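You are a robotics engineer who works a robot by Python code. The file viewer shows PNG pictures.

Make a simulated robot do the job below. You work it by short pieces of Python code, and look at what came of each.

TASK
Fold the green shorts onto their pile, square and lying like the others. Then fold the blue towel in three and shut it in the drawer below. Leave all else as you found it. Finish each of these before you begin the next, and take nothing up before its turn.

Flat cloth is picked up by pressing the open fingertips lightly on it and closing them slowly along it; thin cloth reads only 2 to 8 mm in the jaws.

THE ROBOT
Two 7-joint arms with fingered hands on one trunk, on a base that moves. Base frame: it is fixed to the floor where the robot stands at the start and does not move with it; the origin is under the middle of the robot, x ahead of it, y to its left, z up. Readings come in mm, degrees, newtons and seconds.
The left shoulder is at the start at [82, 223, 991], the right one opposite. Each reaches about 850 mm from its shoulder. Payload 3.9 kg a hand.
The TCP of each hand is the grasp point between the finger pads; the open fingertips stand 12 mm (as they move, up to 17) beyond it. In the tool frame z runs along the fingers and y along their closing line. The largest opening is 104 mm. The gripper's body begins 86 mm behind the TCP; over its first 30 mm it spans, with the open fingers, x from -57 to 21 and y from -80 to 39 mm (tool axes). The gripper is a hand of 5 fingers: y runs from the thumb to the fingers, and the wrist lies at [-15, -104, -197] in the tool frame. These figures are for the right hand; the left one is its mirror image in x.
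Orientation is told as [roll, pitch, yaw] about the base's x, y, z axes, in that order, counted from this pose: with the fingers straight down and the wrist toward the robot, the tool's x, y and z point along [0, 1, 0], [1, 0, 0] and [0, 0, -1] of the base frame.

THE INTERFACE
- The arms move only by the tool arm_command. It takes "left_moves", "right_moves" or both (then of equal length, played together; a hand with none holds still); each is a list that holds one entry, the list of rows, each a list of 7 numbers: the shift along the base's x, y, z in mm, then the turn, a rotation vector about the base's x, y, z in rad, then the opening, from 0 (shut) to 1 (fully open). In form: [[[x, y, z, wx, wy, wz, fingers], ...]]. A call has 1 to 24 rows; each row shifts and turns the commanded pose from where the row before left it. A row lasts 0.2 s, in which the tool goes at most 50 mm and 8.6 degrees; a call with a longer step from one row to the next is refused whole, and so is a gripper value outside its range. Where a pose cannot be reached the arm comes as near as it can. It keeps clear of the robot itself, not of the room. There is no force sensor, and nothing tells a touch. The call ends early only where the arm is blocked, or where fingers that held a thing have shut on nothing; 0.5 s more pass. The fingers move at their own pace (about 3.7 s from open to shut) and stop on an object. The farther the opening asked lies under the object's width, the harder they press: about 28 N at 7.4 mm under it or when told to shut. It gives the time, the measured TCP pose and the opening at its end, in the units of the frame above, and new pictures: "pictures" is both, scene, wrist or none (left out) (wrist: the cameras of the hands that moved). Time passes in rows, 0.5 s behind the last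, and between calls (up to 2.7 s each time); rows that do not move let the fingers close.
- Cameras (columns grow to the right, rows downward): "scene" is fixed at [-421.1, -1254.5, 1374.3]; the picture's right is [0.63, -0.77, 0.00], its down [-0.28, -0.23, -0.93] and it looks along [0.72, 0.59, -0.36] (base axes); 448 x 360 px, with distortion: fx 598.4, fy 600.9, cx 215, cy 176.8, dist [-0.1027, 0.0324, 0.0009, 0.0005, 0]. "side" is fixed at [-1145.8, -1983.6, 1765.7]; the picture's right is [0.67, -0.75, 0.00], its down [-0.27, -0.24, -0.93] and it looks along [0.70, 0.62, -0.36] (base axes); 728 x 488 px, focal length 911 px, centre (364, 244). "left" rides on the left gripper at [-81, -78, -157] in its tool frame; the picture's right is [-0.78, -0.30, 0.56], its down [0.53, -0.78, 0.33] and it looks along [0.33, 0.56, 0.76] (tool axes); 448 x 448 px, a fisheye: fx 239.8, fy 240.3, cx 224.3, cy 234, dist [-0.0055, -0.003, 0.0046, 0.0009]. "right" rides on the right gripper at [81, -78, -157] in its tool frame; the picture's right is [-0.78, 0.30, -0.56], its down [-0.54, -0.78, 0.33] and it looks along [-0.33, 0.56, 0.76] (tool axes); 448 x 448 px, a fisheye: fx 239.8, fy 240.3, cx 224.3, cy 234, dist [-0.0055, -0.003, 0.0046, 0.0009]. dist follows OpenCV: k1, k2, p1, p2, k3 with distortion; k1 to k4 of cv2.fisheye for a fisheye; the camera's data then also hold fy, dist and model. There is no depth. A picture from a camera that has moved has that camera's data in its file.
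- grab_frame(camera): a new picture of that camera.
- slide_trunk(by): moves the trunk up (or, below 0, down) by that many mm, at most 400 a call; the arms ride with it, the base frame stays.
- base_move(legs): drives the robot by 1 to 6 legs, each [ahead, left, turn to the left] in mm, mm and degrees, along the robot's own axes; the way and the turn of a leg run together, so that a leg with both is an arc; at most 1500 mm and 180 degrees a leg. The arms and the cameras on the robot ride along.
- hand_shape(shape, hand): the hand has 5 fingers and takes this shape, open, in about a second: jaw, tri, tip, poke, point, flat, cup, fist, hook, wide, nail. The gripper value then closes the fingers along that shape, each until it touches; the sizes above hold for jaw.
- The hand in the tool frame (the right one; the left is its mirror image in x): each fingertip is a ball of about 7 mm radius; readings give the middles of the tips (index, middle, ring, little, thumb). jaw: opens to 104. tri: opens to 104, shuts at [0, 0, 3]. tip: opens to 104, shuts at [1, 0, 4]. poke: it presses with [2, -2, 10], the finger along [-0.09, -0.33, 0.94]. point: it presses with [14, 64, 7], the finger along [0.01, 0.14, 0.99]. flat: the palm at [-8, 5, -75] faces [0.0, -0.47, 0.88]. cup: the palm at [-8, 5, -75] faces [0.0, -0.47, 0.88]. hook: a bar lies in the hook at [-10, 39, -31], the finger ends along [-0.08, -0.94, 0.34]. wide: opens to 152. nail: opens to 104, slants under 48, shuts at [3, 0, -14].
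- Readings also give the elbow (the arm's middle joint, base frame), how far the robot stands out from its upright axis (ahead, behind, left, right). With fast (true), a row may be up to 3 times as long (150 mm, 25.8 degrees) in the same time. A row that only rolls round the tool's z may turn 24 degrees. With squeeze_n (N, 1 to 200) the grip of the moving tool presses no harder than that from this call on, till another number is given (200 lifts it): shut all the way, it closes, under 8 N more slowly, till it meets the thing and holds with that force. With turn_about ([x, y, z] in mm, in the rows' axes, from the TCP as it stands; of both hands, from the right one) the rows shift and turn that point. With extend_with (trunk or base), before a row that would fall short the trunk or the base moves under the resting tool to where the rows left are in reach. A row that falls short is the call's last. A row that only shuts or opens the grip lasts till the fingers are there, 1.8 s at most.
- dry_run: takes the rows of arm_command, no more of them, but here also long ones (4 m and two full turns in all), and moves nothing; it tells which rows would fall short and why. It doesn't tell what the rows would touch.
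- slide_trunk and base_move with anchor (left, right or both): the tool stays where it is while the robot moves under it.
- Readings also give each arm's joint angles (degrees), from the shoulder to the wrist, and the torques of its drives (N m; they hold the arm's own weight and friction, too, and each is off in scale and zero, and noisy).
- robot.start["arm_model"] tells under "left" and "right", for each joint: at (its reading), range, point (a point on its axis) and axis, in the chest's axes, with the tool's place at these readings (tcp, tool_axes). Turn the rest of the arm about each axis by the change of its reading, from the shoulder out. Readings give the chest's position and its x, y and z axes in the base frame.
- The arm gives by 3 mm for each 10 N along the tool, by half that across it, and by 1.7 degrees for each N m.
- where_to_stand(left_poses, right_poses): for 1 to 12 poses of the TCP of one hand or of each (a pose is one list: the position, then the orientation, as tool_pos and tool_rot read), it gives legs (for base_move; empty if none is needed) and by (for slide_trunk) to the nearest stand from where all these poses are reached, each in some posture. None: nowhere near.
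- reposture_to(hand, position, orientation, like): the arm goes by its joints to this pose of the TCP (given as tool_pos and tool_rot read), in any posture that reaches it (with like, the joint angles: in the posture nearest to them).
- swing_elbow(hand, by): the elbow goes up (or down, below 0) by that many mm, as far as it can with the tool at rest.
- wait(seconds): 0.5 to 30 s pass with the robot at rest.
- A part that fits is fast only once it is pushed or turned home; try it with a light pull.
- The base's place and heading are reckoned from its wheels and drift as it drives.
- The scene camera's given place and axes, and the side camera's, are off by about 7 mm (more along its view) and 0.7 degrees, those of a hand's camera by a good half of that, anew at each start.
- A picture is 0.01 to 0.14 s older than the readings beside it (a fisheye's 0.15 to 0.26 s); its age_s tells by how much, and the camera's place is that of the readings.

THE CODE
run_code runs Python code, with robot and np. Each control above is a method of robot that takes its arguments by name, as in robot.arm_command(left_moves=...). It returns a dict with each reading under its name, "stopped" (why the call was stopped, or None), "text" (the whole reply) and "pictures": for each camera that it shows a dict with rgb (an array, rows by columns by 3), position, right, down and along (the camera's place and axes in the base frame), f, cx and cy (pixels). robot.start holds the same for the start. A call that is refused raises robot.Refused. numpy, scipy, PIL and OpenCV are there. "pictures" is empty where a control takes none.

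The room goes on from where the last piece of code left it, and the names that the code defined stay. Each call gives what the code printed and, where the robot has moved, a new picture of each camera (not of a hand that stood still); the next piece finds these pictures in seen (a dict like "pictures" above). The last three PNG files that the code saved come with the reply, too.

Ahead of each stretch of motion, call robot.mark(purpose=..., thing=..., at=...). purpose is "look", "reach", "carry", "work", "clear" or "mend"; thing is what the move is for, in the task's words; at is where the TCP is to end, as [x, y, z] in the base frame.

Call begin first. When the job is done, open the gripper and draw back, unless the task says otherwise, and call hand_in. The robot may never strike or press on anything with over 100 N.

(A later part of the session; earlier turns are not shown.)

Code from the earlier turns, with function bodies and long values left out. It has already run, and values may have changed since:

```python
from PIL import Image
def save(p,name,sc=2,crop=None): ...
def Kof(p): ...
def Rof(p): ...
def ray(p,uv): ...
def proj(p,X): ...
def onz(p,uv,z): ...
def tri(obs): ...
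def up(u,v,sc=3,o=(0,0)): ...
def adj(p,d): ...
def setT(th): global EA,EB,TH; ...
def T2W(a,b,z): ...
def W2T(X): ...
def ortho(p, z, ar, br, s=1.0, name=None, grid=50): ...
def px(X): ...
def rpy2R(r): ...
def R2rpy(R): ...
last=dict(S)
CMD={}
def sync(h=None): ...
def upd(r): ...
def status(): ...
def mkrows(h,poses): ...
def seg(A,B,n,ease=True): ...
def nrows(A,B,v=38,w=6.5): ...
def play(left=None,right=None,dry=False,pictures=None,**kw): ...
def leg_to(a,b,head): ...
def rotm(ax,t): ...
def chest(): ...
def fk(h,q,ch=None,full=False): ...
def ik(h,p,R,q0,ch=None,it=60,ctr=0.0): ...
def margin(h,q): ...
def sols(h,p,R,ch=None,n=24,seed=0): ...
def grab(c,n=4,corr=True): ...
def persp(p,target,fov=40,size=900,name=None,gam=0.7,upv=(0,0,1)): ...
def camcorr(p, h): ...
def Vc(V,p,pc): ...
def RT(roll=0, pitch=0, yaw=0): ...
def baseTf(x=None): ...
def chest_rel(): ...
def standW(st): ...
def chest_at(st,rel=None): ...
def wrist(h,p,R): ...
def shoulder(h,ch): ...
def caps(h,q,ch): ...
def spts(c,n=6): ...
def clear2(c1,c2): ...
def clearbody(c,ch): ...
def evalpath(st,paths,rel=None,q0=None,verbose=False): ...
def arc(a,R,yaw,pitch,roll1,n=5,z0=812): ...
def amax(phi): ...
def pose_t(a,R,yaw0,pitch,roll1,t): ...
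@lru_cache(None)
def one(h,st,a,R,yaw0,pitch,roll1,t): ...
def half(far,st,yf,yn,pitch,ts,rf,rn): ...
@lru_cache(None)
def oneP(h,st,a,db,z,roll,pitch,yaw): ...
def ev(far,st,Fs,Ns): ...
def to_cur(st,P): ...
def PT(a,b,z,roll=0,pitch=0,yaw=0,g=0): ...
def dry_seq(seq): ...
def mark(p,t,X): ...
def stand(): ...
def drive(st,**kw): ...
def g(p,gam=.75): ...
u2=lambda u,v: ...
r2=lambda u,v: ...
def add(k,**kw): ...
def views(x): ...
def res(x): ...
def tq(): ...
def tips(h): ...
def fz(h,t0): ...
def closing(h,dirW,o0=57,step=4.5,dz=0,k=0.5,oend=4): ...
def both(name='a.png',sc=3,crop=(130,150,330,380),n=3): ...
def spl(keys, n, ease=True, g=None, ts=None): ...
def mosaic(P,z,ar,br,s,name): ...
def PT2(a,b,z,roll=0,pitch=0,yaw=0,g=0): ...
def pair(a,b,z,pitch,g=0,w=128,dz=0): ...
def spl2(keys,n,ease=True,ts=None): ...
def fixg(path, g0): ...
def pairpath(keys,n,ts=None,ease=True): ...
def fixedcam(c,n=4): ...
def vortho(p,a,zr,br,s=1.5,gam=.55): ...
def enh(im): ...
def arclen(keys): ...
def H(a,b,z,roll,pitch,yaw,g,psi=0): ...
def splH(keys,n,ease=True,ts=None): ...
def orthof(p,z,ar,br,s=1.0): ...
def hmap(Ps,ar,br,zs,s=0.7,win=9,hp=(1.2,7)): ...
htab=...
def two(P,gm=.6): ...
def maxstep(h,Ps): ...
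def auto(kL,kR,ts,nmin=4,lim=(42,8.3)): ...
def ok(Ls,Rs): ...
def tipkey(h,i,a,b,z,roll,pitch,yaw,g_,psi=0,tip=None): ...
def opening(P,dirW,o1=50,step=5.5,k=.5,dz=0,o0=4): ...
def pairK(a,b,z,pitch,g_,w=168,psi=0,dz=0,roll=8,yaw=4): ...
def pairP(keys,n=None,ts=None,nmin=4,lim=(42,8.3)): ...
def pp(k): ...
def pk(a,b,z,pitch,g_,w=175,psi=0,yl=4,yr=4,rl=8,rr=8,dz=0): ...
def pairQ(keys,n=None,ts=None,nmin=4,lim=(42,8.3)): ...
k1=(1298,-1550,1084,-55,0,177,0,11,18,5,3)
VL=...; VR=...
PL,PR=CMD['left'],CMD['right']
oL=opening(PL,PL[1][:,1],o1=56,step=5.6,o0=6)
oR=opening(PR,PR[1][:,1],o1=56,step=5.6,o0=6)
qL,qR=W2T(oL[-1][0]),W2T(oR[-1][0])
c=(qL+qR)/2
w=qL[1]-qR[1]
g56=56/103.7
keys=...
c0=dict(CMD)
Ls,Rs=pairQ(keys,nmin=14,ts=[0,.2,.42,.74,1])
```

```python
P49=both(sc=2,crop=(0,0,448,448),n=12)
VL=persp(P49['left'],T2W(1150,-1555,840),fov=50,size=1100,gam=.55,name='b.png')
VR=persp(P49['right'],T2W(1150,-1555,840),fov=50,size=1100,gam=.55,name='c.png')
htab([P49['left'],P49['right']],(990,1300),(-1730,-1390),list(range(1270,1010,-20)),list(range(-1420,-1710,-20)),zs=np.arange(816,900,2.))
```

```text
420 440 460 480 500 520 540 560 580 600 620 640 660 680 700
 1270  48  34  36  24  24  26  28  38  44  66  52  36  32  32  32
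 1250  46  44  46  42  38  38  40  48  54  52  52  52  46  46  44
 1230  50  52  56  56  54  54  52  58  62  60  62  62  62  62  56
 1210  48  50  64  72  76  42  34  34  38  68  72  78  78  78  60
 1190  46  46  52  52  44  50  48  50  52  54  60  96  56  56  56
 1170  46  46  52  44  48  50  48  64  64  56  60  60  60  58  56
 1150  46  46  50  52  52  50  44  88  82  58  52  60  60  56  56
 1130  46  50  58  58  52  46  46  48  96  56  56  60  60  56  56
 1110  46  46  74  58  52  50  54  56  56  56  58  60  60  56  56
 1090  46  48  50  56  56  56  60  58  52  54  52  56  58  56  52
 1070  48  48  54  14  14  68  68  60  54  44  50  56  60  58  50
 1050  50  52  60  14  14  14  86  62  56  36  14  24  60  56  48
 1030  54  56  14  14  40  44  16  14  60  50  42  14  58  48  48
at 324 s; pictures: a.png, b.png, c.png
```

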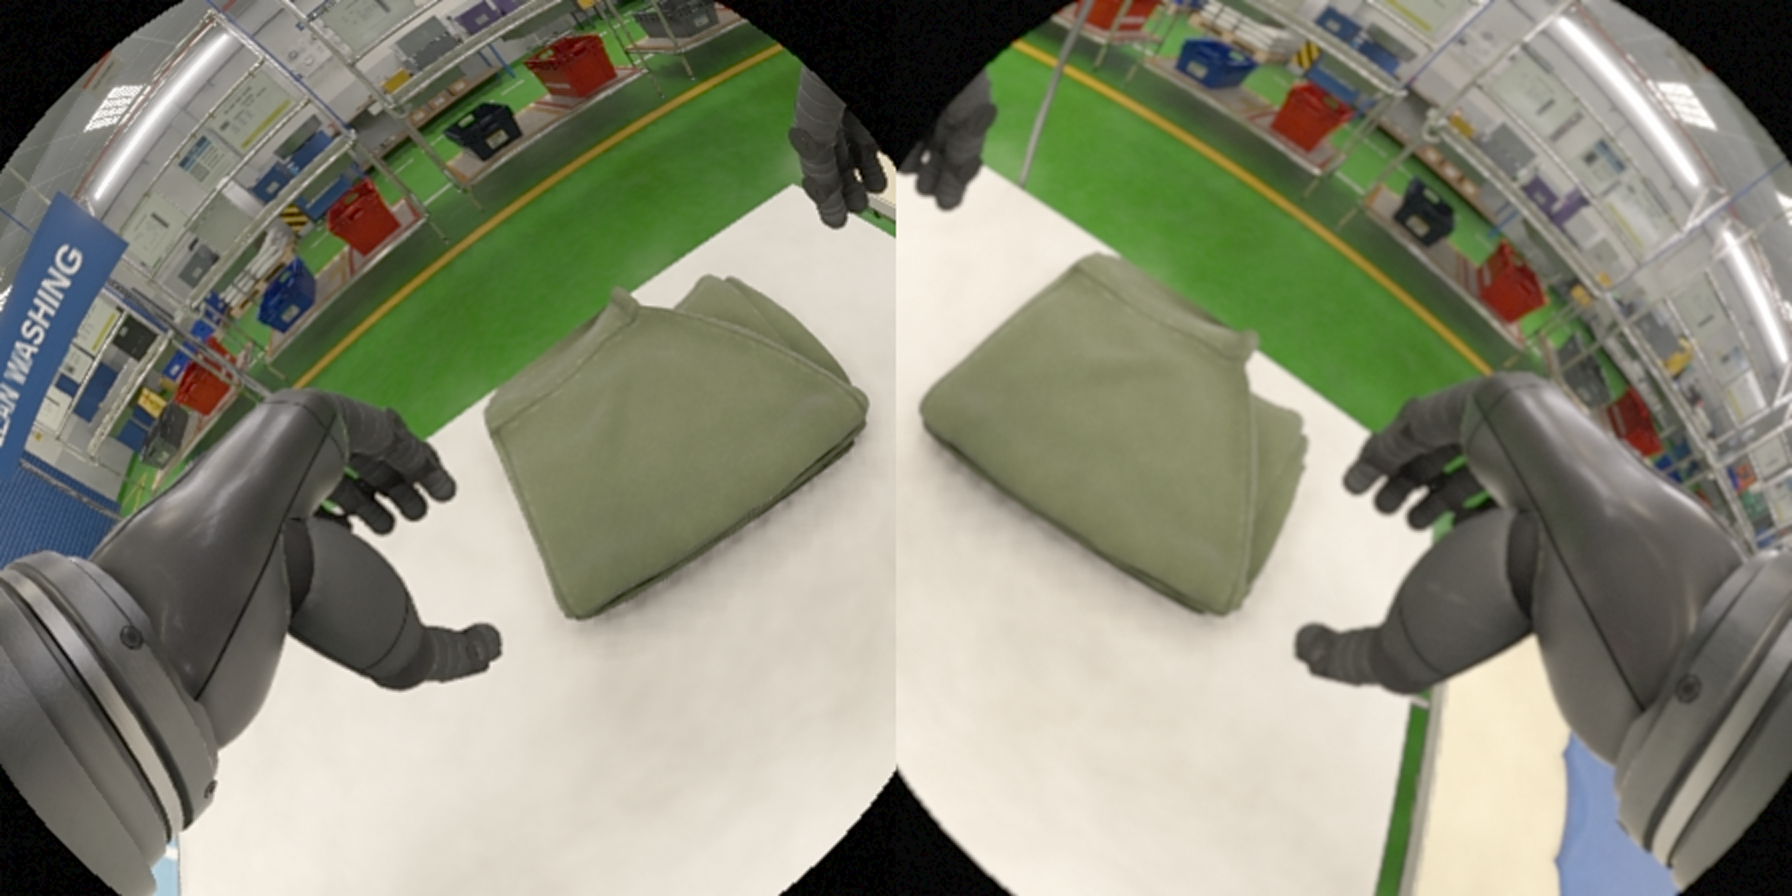

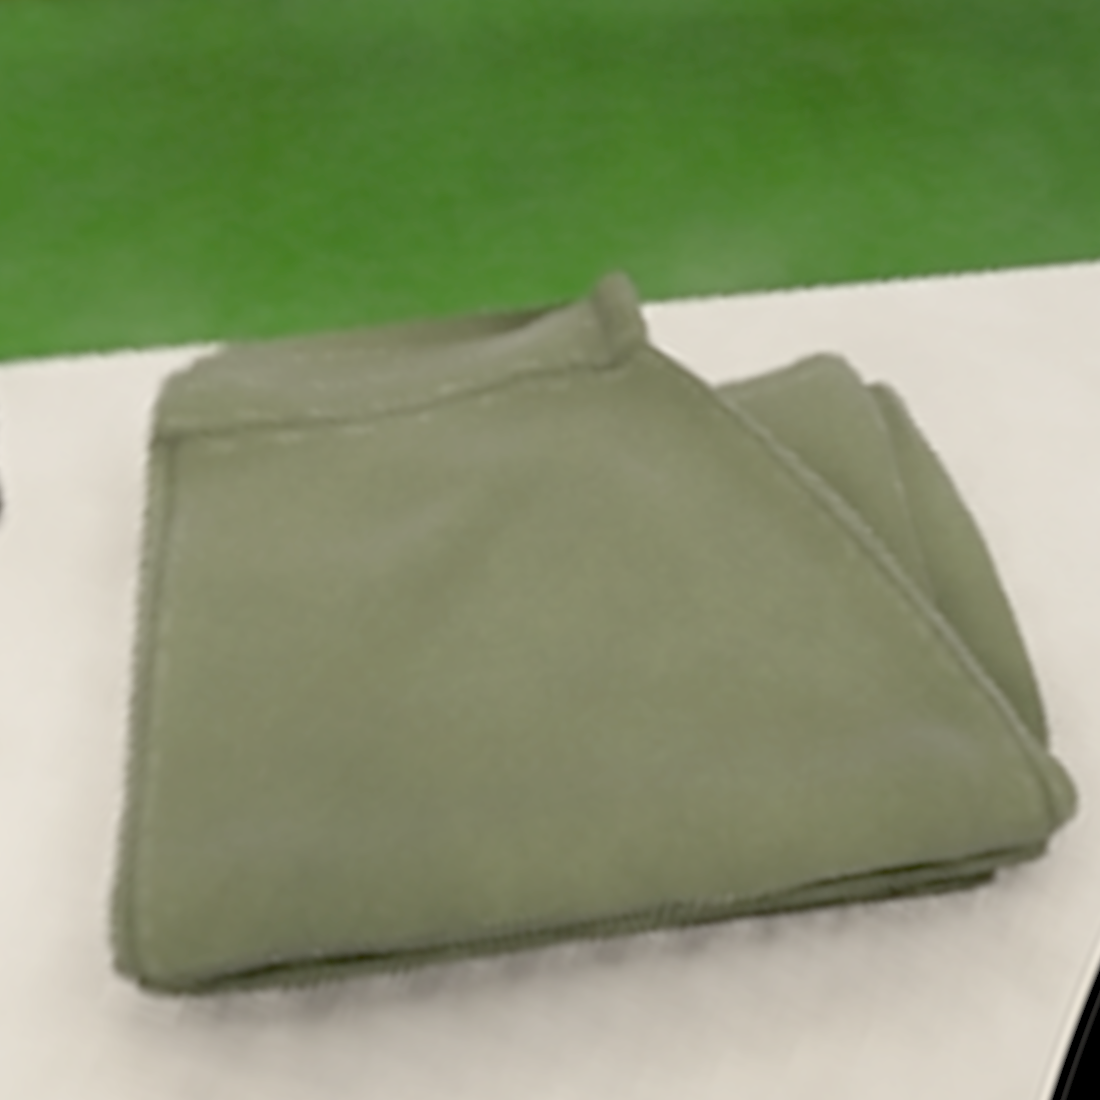

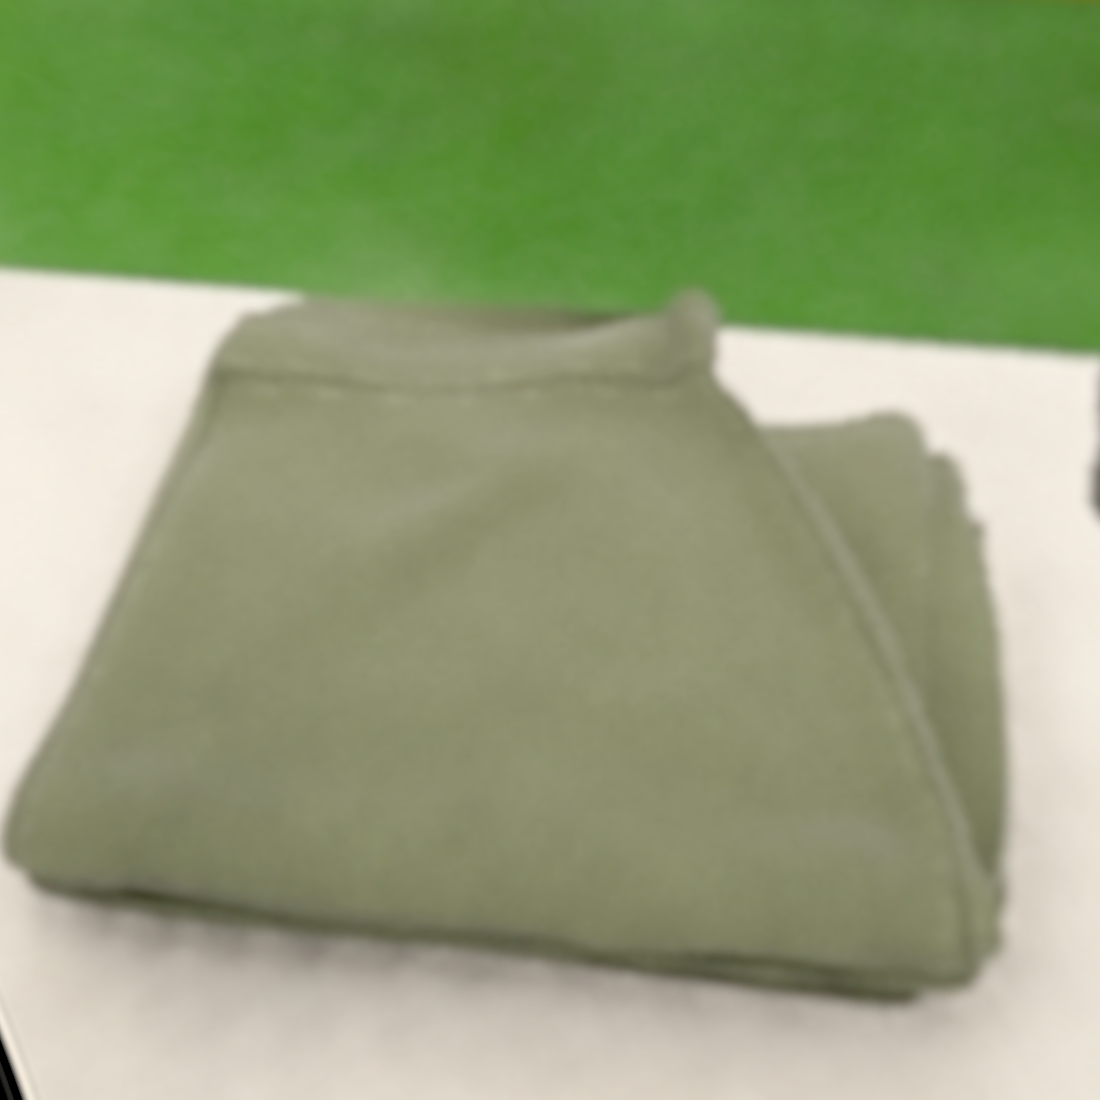

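```python
def pp2(k): a,b=pk(*k); return H(*a),H(*b)
def tk(a,z,p,w=221,y=5,r=3,b=-524,g_=0): return (a,b,z,p,g_,w,0,y,y,r,r)
for a0 in (280,300,320):
    ST=(a0,-524,0)
    seq=[(ST,)+pp2(tk(a,z,p)) for a,z,p in [(1000,950,-8),(1105,850,0),(1108,811,0),(1085,811,0),(1040,900,-10),(950,950,-20),(870,900,-30),(815,825,-35),(770,860,-30)]]
    print(a0); dry_seq(seq)
for a0 in (160,190,220):
    ST=(a0,-524,0)
    seq=[(ST,)+pp2(tk(a,z,p)) for a,z,p in [(750,900,-15),(630,850,0),(628,811,0),(650,811,0),(700,900,0),(780,950,5),(860,900,10),(925,830,15),(960,840,8)]]
    print(a0); dry_seq(seq)
print([k for k in last.keys()]); print([ (k,last[k]) for k in last if 'stand' in k or 'ahead' in k])
```

```text
280
left hand would fall short: row 2, 3 (row 2: the arm is stretched; short by 17.0 mm and 1.0 degrees; another posture of the arm reaches the last pose; with extend_with the robot looks for a place from which the rows are in reach)
right hand would fall short: row 2, 3, 9 (row 2: the arm is stretched; short by 17.0 mm and 1.0 degrees; the last pose is in reach with the trunk moved by 50.0 mm; with extend_with the robot looks for a place from which the rows are in reach)
300
left hand would fall short: row 9 (row 9: joint 4 at its end (1 is at the shoulder); short by 29.0 mm and 2.0 degrees; the last pose is in reach with the trunk moved by 50.0 mm; with extend_with the robot looks for a place from which the rows are in reach)
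right hand would fall short: row 9 (row 9: joint 4 at its end (1 is at the shoulder); short by 30.0 mm and 2.0 degrees; the last pose is in reach with the trunk moved by 50.0 mm; with extend_with the robot looks for a place from which the rows are in reach)
320
left hand would fall short: row 9 (row 9: joint 4 at its end (1 is at the shoulder); short by 53.0 mm and 5.0 degrees; the last pose is in reach with the trunk moved by 100.0 mm; with extend_with the robot looks for a place from which the rows are in reach)
right hand would fall short: row 9 (row 9: joint 4 at its end (1 is at the shoulder); short by 55.0 mm and 5.0 degrees; the last pose is in reach with the trunk moved by 100.0 mm; with extend_with the robot looks for a place from which the rows are in reach)
160
left hand would fall short: row 8, 9 (row 8: the arm is stretched; short by 11.0 mm and 1.0 degrees; the last pose is in reach with the trunk moved by -50.0 mm; with extend_with the robot looks for a place from which the rows are in reach)
right hand would fall short: row 8, 9 (row 8: the arm is stretched; short by 9.0 mm and 0.0 degrees; the last pose is in reach with the trunk moved by -50.0 mm; with extend_with the robot looks for a place from which the rows are in reach)
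190
every row is in reach
220
every row is in reach
['stopped', 'text', 'time_s', 'left_tool_pos', 'left_tool_rot', 'left_opening', 'left_shape', 'left_fingertips', 'left_joint angles', 'left_joint torques', 'left_elbow', 'right_tool_pos', 'right_tool_rot', 'right_opening', 'right_shape', 'right_fingertips', 'right_joint angles', 'right_joint torques', 'right_elbow', 'trunk travel left (down, up)', 'robot x, y, heading', 'stands out', 'chest position', 'chest axes', 'pictures', 'arm_model', "left joints allow a turn about the tool's z of", "right joints allow a turn about the tool's z of"]
[('stands out', [650.0, 440.0, 460.0, 480.0])]
at 324 s; pictures: scene, side
```

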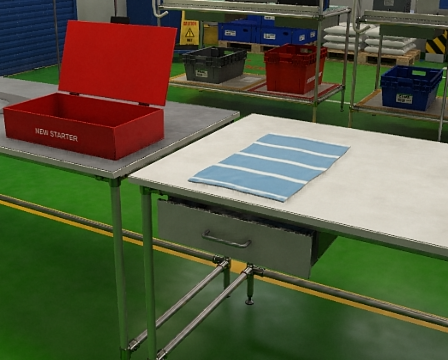

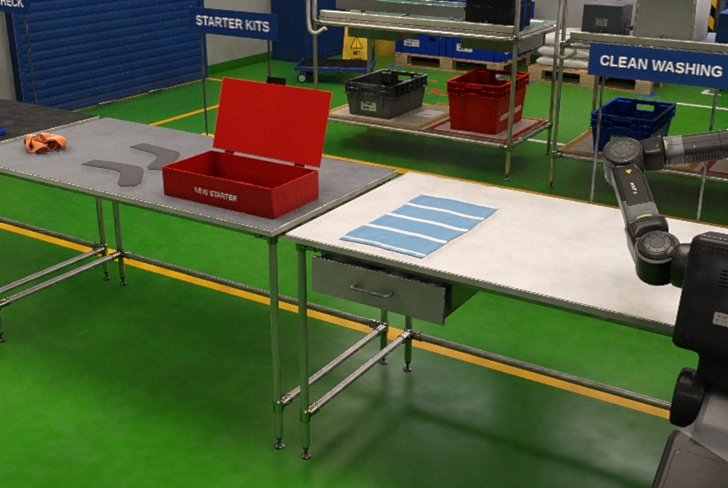

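```python
SD=fixedcam('side'); S=fixedcam('scene')
for nm,uv in [('box front-right bottom',(272,217)),('box back-right bottom',(318,197)),('box front-left bottom',(164,195))]: print(nm,W2T(onz(SD,uv,803)))
for nm,a_,b_ in [('lid top right',(331,92),(174,25)),('box front right top',(272,189),(78,120)),('handle L',(351,287),(203,236)),('handle R',(391,297),(250,245))]:
    X,e=tri([(SD,a_),(S,b_)]); print(nm,W2T(X),e)
mosaic({'left':SD,'right':S},806,(560,1180),(-730,-320),1.5,'a.png')
persp(S,T2W(580,-530,720),fov=22,size=1000,name='b.png',gam=.5);
```

```text
box front-right bottom [[661.2 -98.  803. ]]
box back-right bottom [[ 901.6 -107.2  803. ]]
box front-left bottom [[641.6 338.8 803. ]]
lid top right [ 905.2 -157.5 1161.2] [array([-0.8, -0.1]), array([0.9, 0.1])]
box front right top [-111.7 -693.7 1197.6] [array([-2.8,  5.7]), array([ 4.6, -9.7])]
handle L [ 490.2 -501.   724.7] [array([ 0.1, -0.1]), array([-0.1,  0.1])]
handle R [ 547.8 -598.8  697.9] [array([ 0.6, -0.8]), array([-0.7,  0.9])]
at 324 s; pictures: a.png, b.png
```

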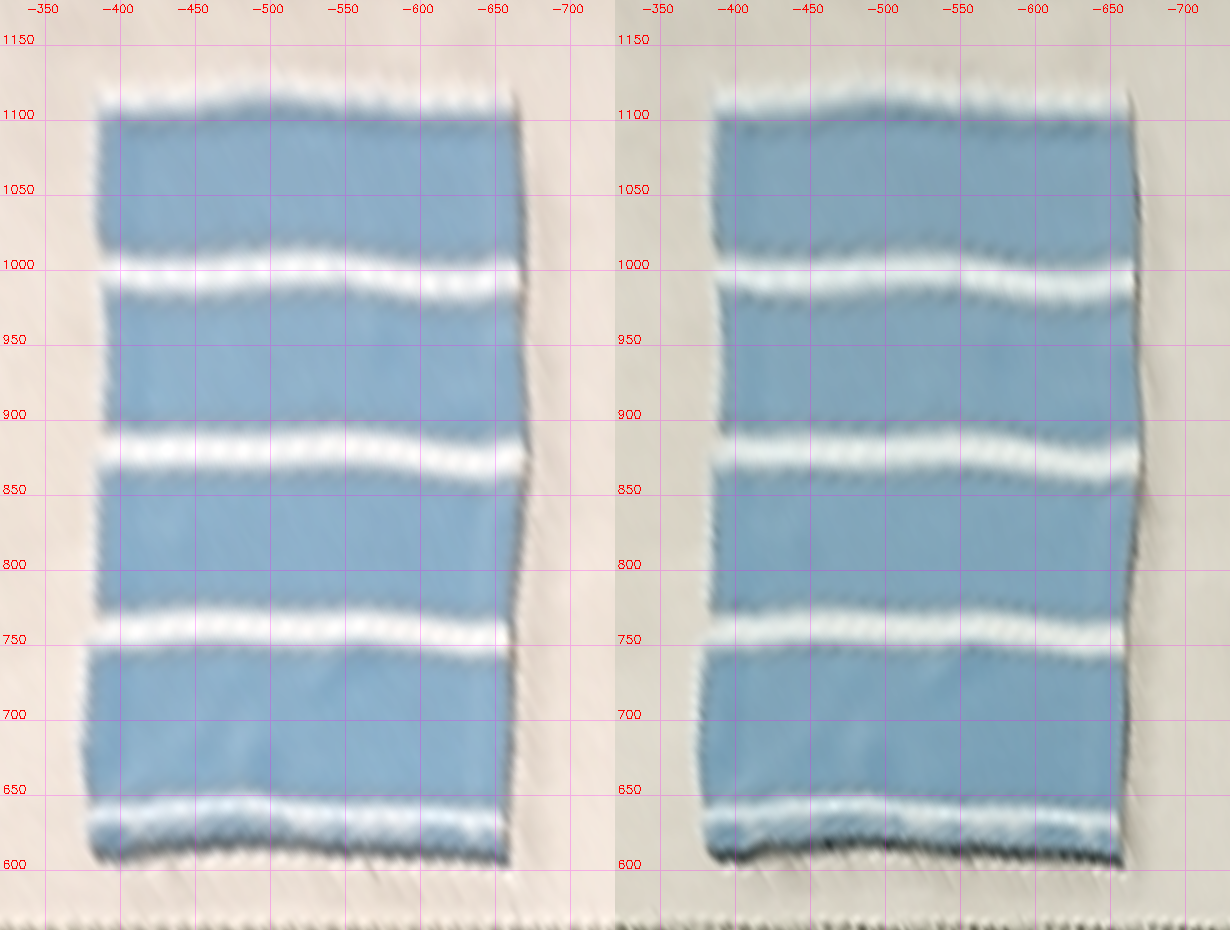

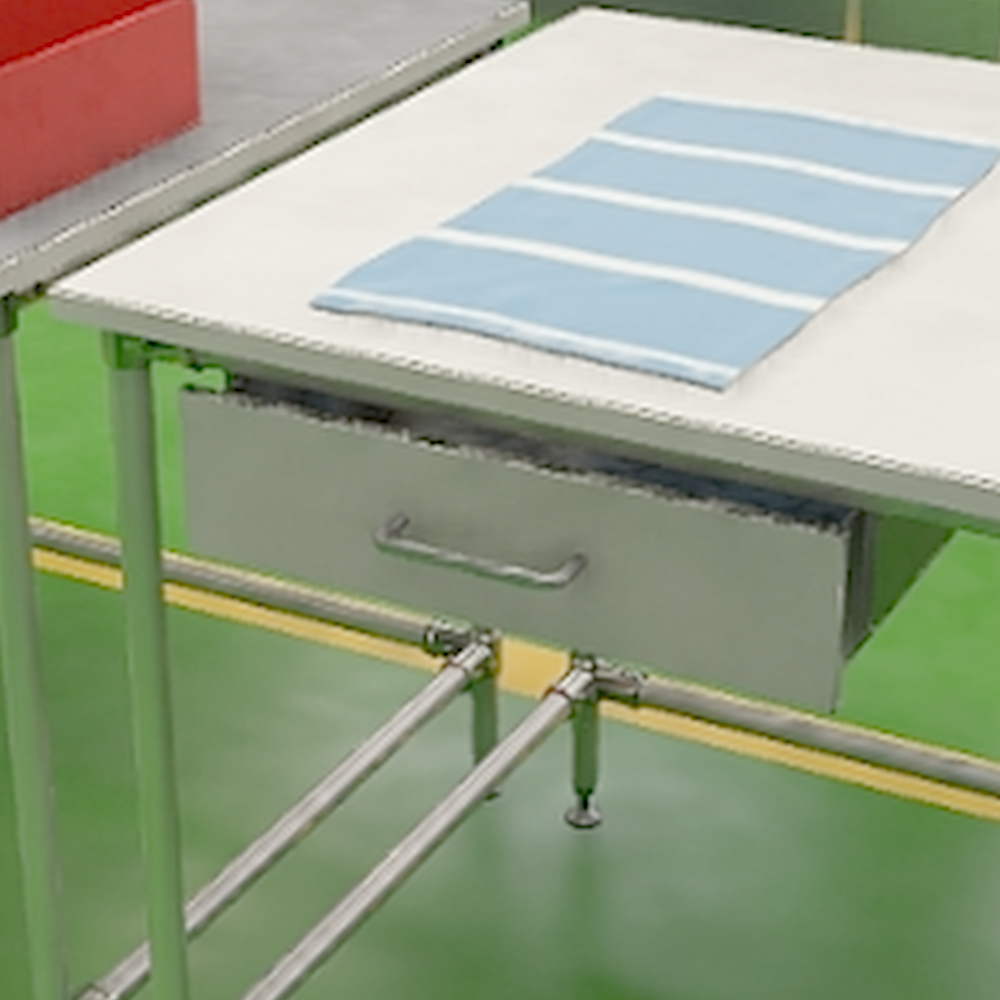

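```python
mark('reach','blue towel',T2W(890,-537,1020)); r=drive((305,-524,0)); status()
P50=both(sc=2,crop=(0,0,448,448),n=6)
mosaic(P50,806,(560,1200),(-730,-320),1.5,'c.png')
SD=fixedcam('side'); save(SD['rgb'],'b.png',2)
```

```text
left T [ 881.5 -409.2 1020.8] cmdT [ 881.5 -409.2 1020.8] rot [0.0, -10.2, 11.2] open 54.1 q [133.0, 34.4, -89.3, 101.8, 72.9, -83.7, 68.4] elb [ 618.3 -127.3 1130. ]
right T [ 887.  -643.9 1020.7] cmdT [ 887.  -643.9 1020.7] rot [0.0, -10.0, 11.1] open 56.1 q [126.7, 37.6, -81.1, 102.7, 69.6, -88.0, 63.9] elb [ 636.9 -925.7 1101. ]
base T [ 299.3 -524.5] 11.2 chest [ 343.8 -525.  1003.5] trunk [-127.0, 265.0] t 329.0 stopped None
at 329 s; pictures: scene, right, left, side, a.png, c.png, b.png
```

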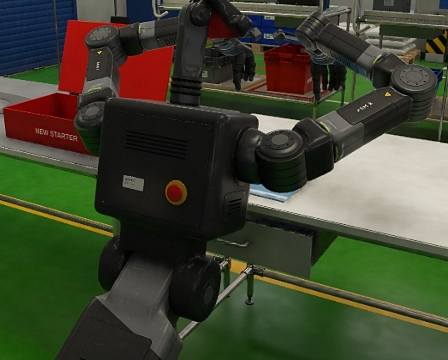

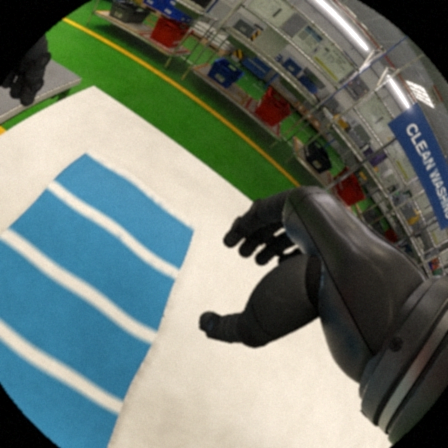

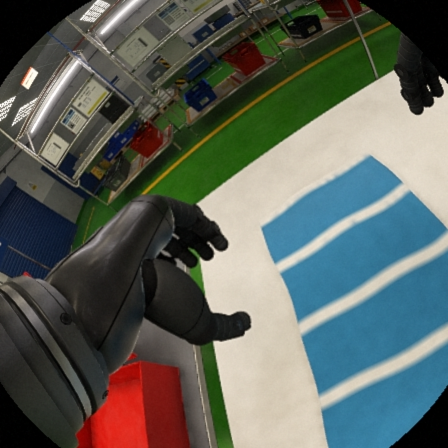

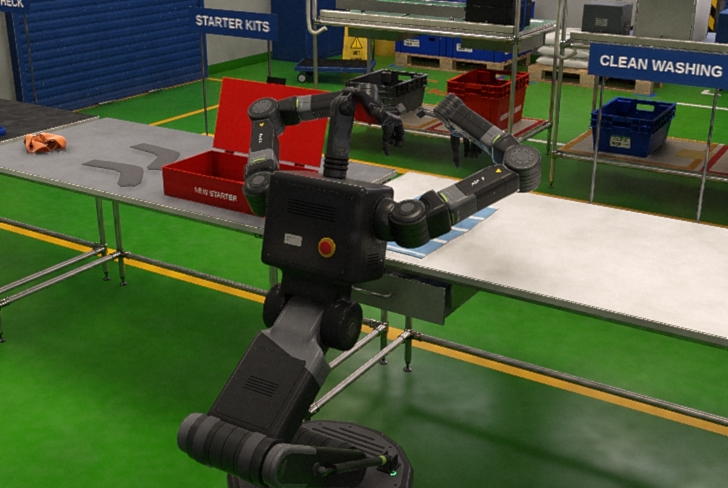

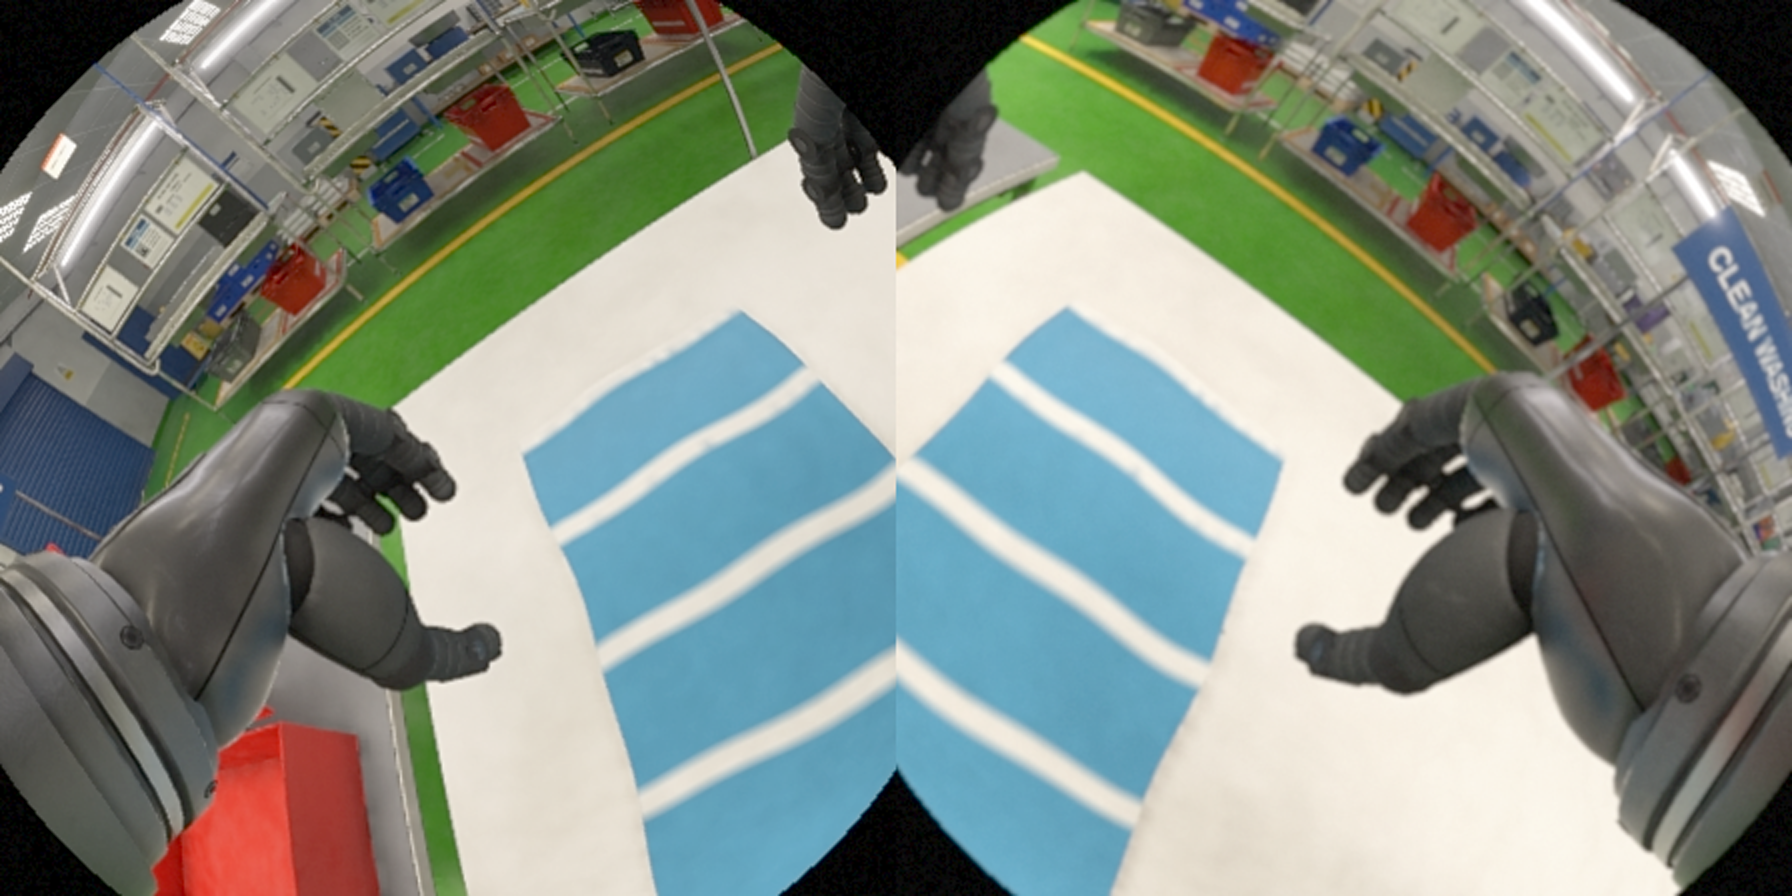

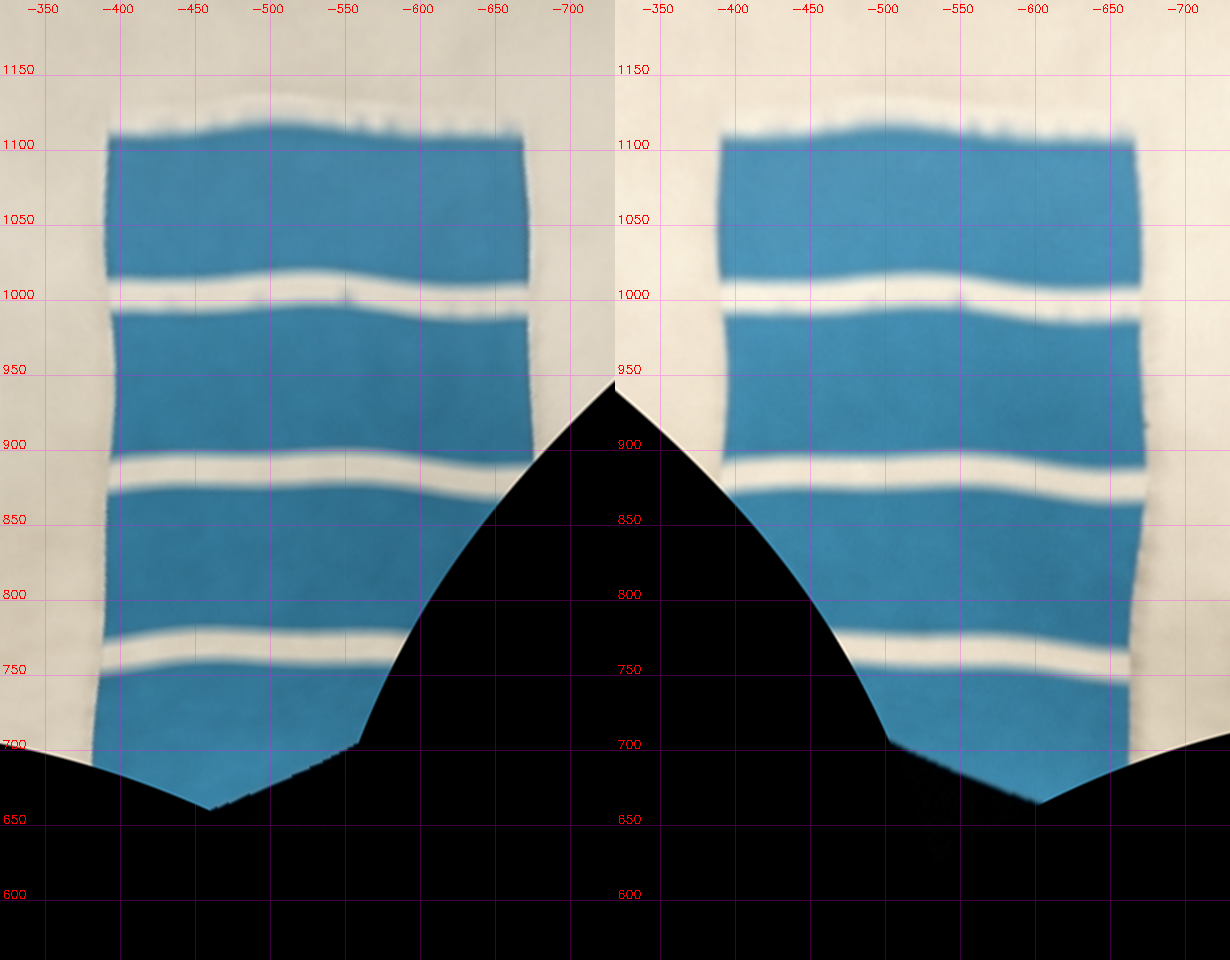

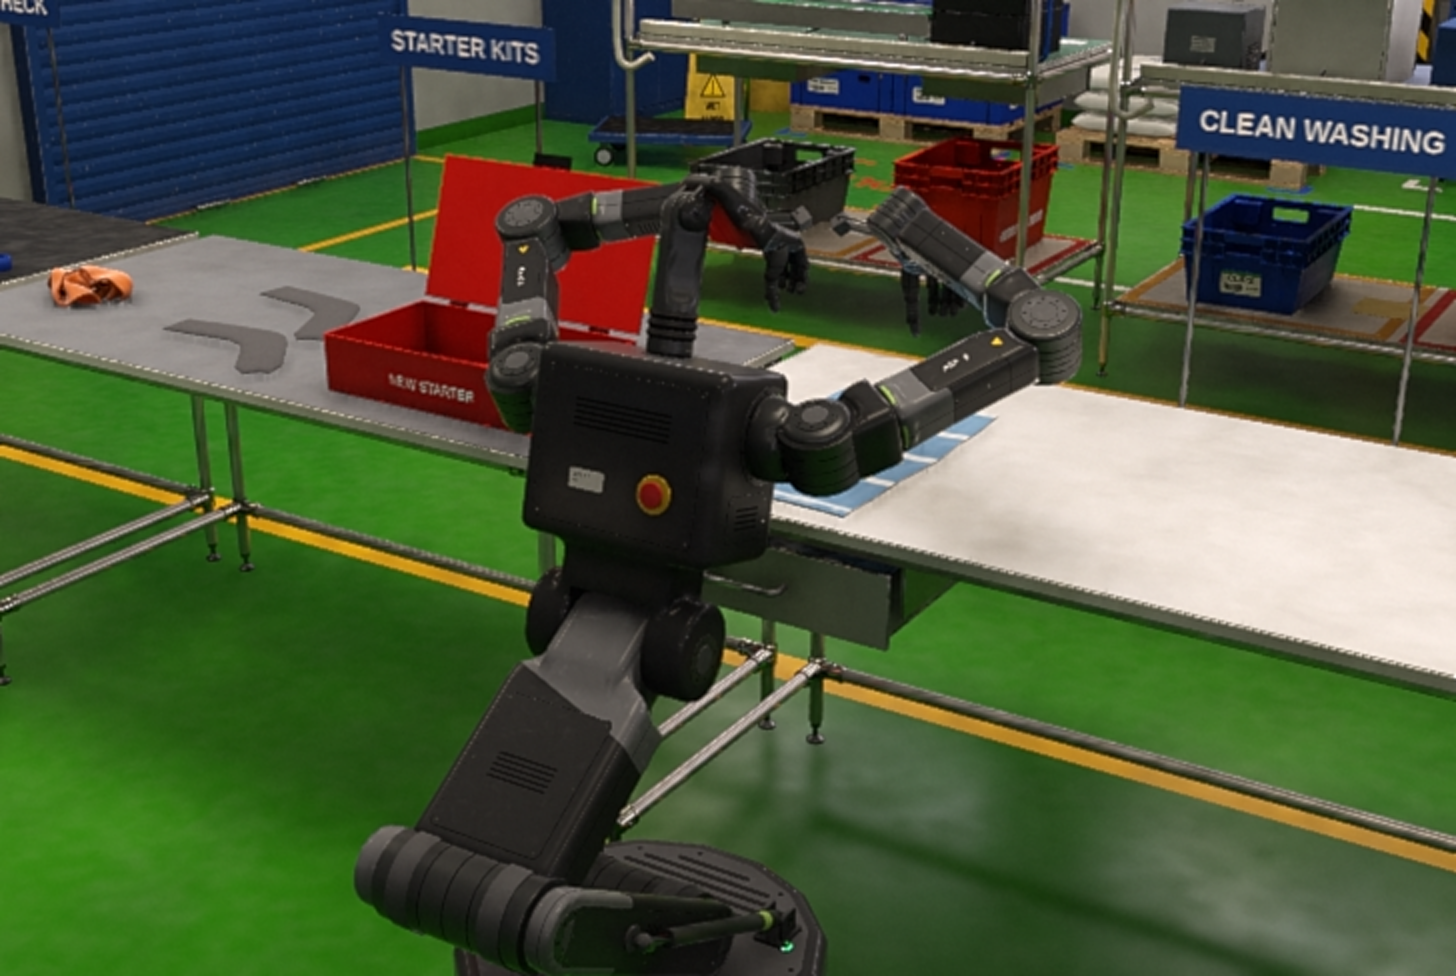

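```python
g40=40/103.7
k0=(884.2,-526.6,1020.8,-10,g56,234.8,1.2,0,0,0,0)
keys=[k0,(1020,-529,945,-7,.46,226,0.5,3,3,2,2),(1100,-530,860,-3.5,g40,221,0,5,5,3,3),(1108,-530,838,-2.5,g40,221,0,5,5,3,3)]
Ls,Rs=pairQ(keys,nmin=11)
if ok(Ls+[pp2((1110,-530,811,-2,g40,221,0,5,5,3,3))[0]],Rs+[pp2((1110,-530,811,-2,g40,221,0,5,5,3,3))[1]]):
    mark('reach','blue towel',Ls[-1][0]); r=play(Ls,Rs); status(); print(tips('left'),tips('right'))
    P51=both(sc=2,crop=(0,0,448,448),n=8)
    a_=ortho(P51['left'],804,(1020,1180),(-720,-340),3.2); b_=ortho(P51['right'],804,(1020,1180),(-720,-340),3.2)
    im=np.concatenate([a_,b_],0).astype(float); Image.fromarray(np.clip((im-60)*1.45,0,255).astype(np.uint8)).save('c.png')
```

```text
left T [1110.4 -419.4  837.7] cmdT [1108.  -419.5  838. ] rot [-2.7, -2.9, 4.9] open 41.2 q [106.8, 2.1, -85.6, 22.8, 78.0, -54.8, 17.9] elb [ 703.1 -302.7 1011. ]
right T [1108.9 -639.6  837.6] cmdT [1108.  -640.5  838. ] rot [2.7, -2.7, 15.0] open 40.0 q [105.1, 10.2, -80.6, 33.7, 70.4, -57.7, 23.0] elb [ 710.5 -779.2 1003. ]
base T [ 299.3 -524.4] 11.2 chest [ 345.5 -524.5 1003.8] trunk [-127.0, 265.0] t 332.0 stopped None
[[1135.9 -427.7  836. ]
 [1138.1 -410.5  834.1]
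 [1141.2 -394.9  838. ]
 [1143.8 -378.8  848.9]
 [1082.2 -416.8  833.4]] [[1135.  -631.4  834.9]
 [1136.6 -648.   834.1]
 [1139.4 -664.2  836.6]
 [1142.  -680.2  849. ]
 [1080.8 -642.6  832.9]]
at 332 s; pictures: scene, right, left, side, a.png, c.png
```

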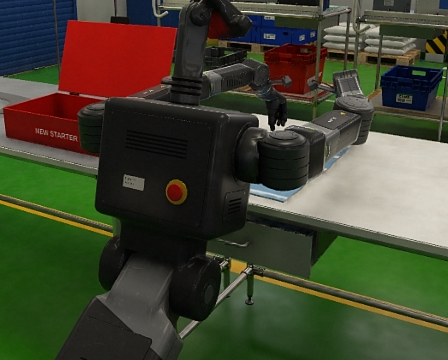

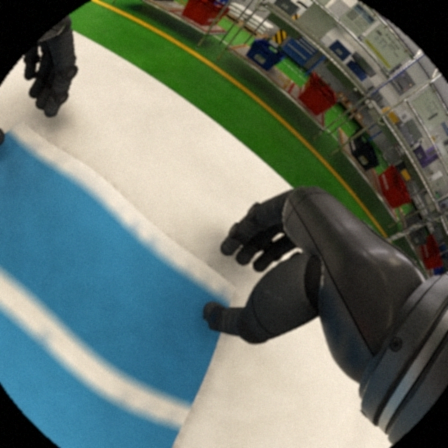

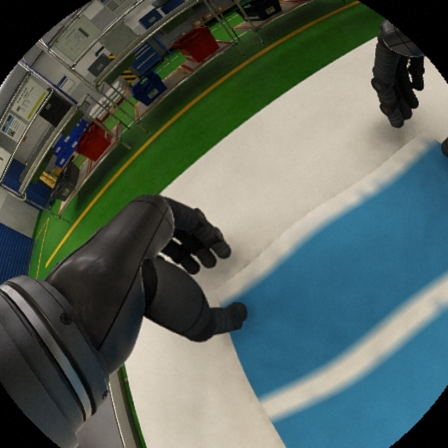

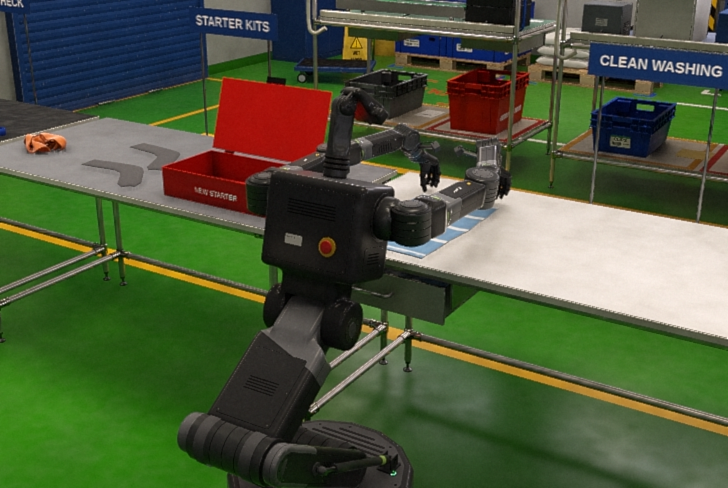

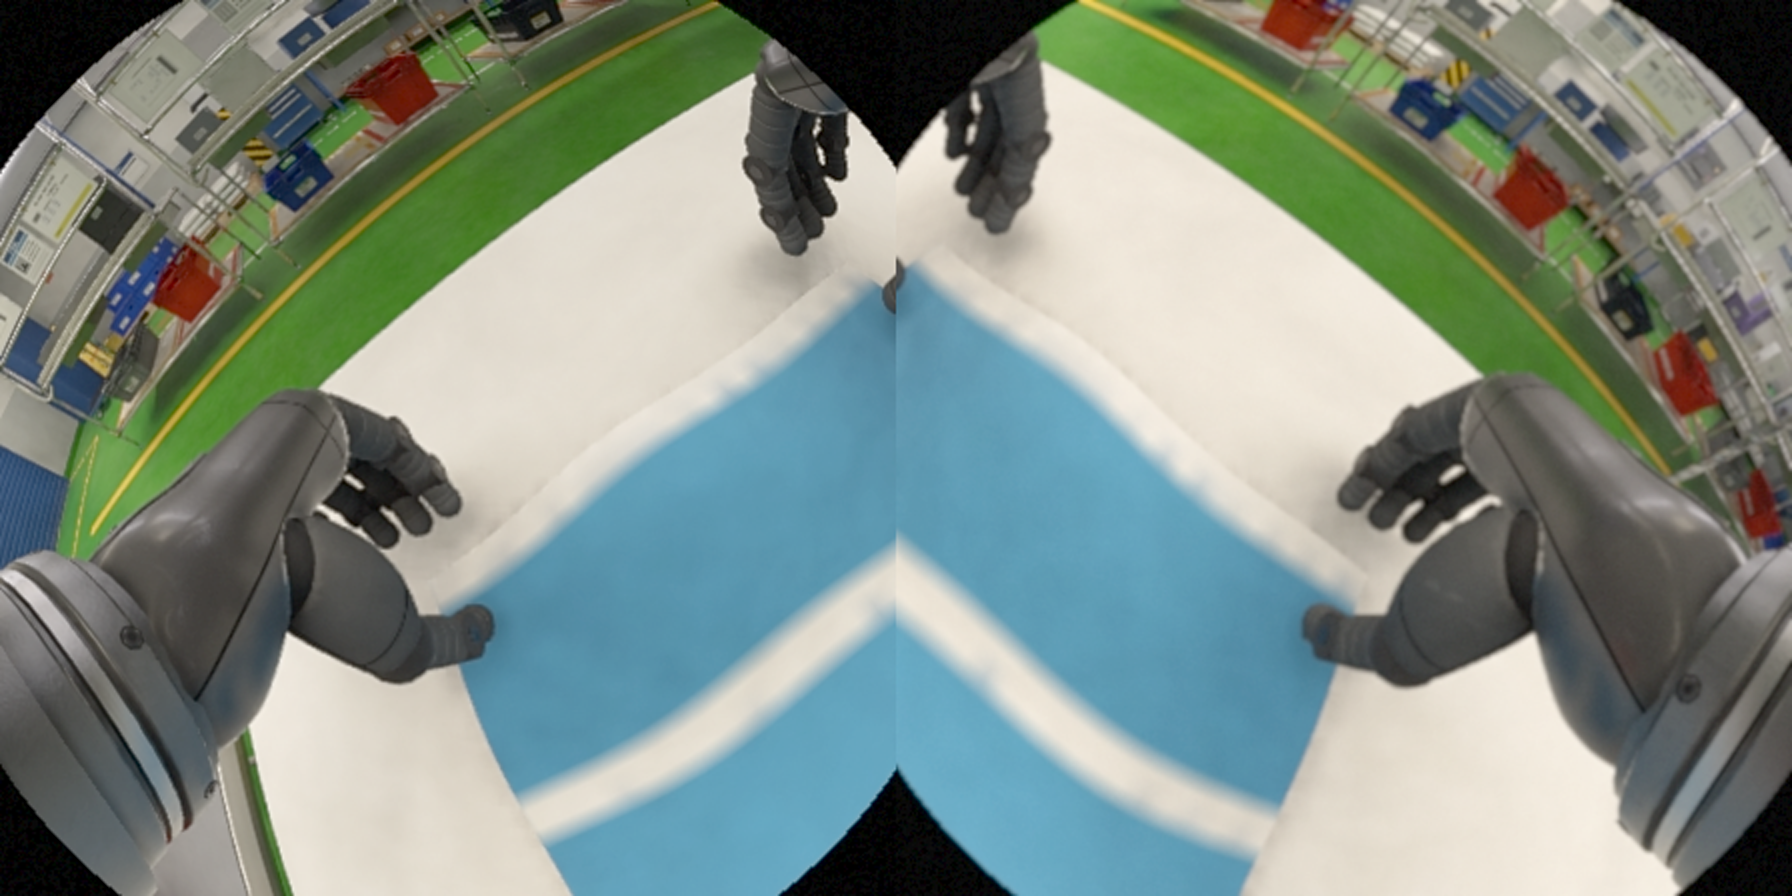

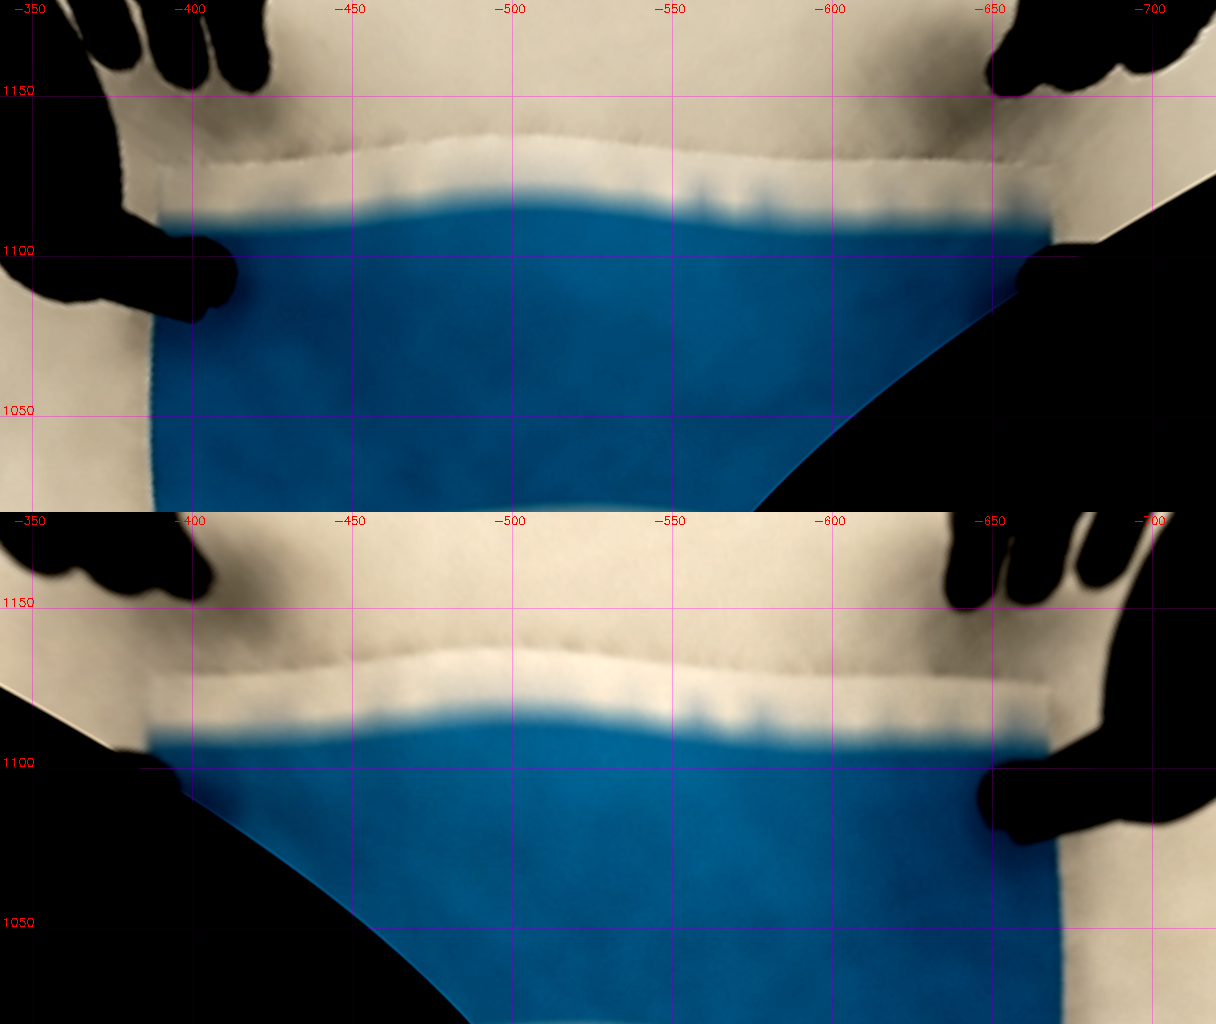

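```python
GL,GR=pp2((1109,-529.5,811,-2,g40,221,0,5,5,3,3))
Ls=seg(CMD['left'],GL,4)+[GL]; Rs=seg(CMD['right'],GR,4)+[GR]
c0=dict(CMD); CMD['left']=GL; CMD['right']=GR
cL=closing('left',-EA,o0=40); cR=closing('right',-EA,o0=40); CMD.update(c0)
mark('reach','blue towel',cL[-1][0]); r=play(Ls+cL,Rs+cR); status(); print(tips('left'),tips('right'))
P52=both(sc=3,crop=(130,150,370,380),n=4)
```

```text
left T [1092.  -418.4  814.8] cmdT [1091. -419.  811.] rot [-3.2, -2.8, 5.0] open 3.5 q [105.8, 9.4, -91.2, 38.2, 76.8, -53.0, 28.6] elb [ 700.4 -260.6 1004. ]
right T [1090.7 -637.6  814. ] cmdT [1091. -640.  811.] rot [2.9, -2.6, 15.2] open 6.7 q [103.6, 15.4, -85.1, 44.7, 69.8, -56.2, 30.6] elb [ 706.4 -807.9  993. ]
base T [ 299.2 -524.4] 11.2 chest [ 343.5 -523.9 1004.2] trunk [-127.0, 265.0] t 335.5 stopped None
[[1102.4 -433.2  811.6]
 [1097.7 -406.8  812.2]
 [1098.6 -392.   813. ]
 [1102.6 -377.3  824.4]
 [1091.8 -423.2  815.8]] [[1105.4 -633.7  811.1]
 [1100.9 -648.   810.8]
 [1099.2 -664.5  812.6]
 [1102.4 -679.6  823.8]
 [1089.3 -637.9  814.8]]
at 336 s; pictures: scene, right, left, side, a.png
```

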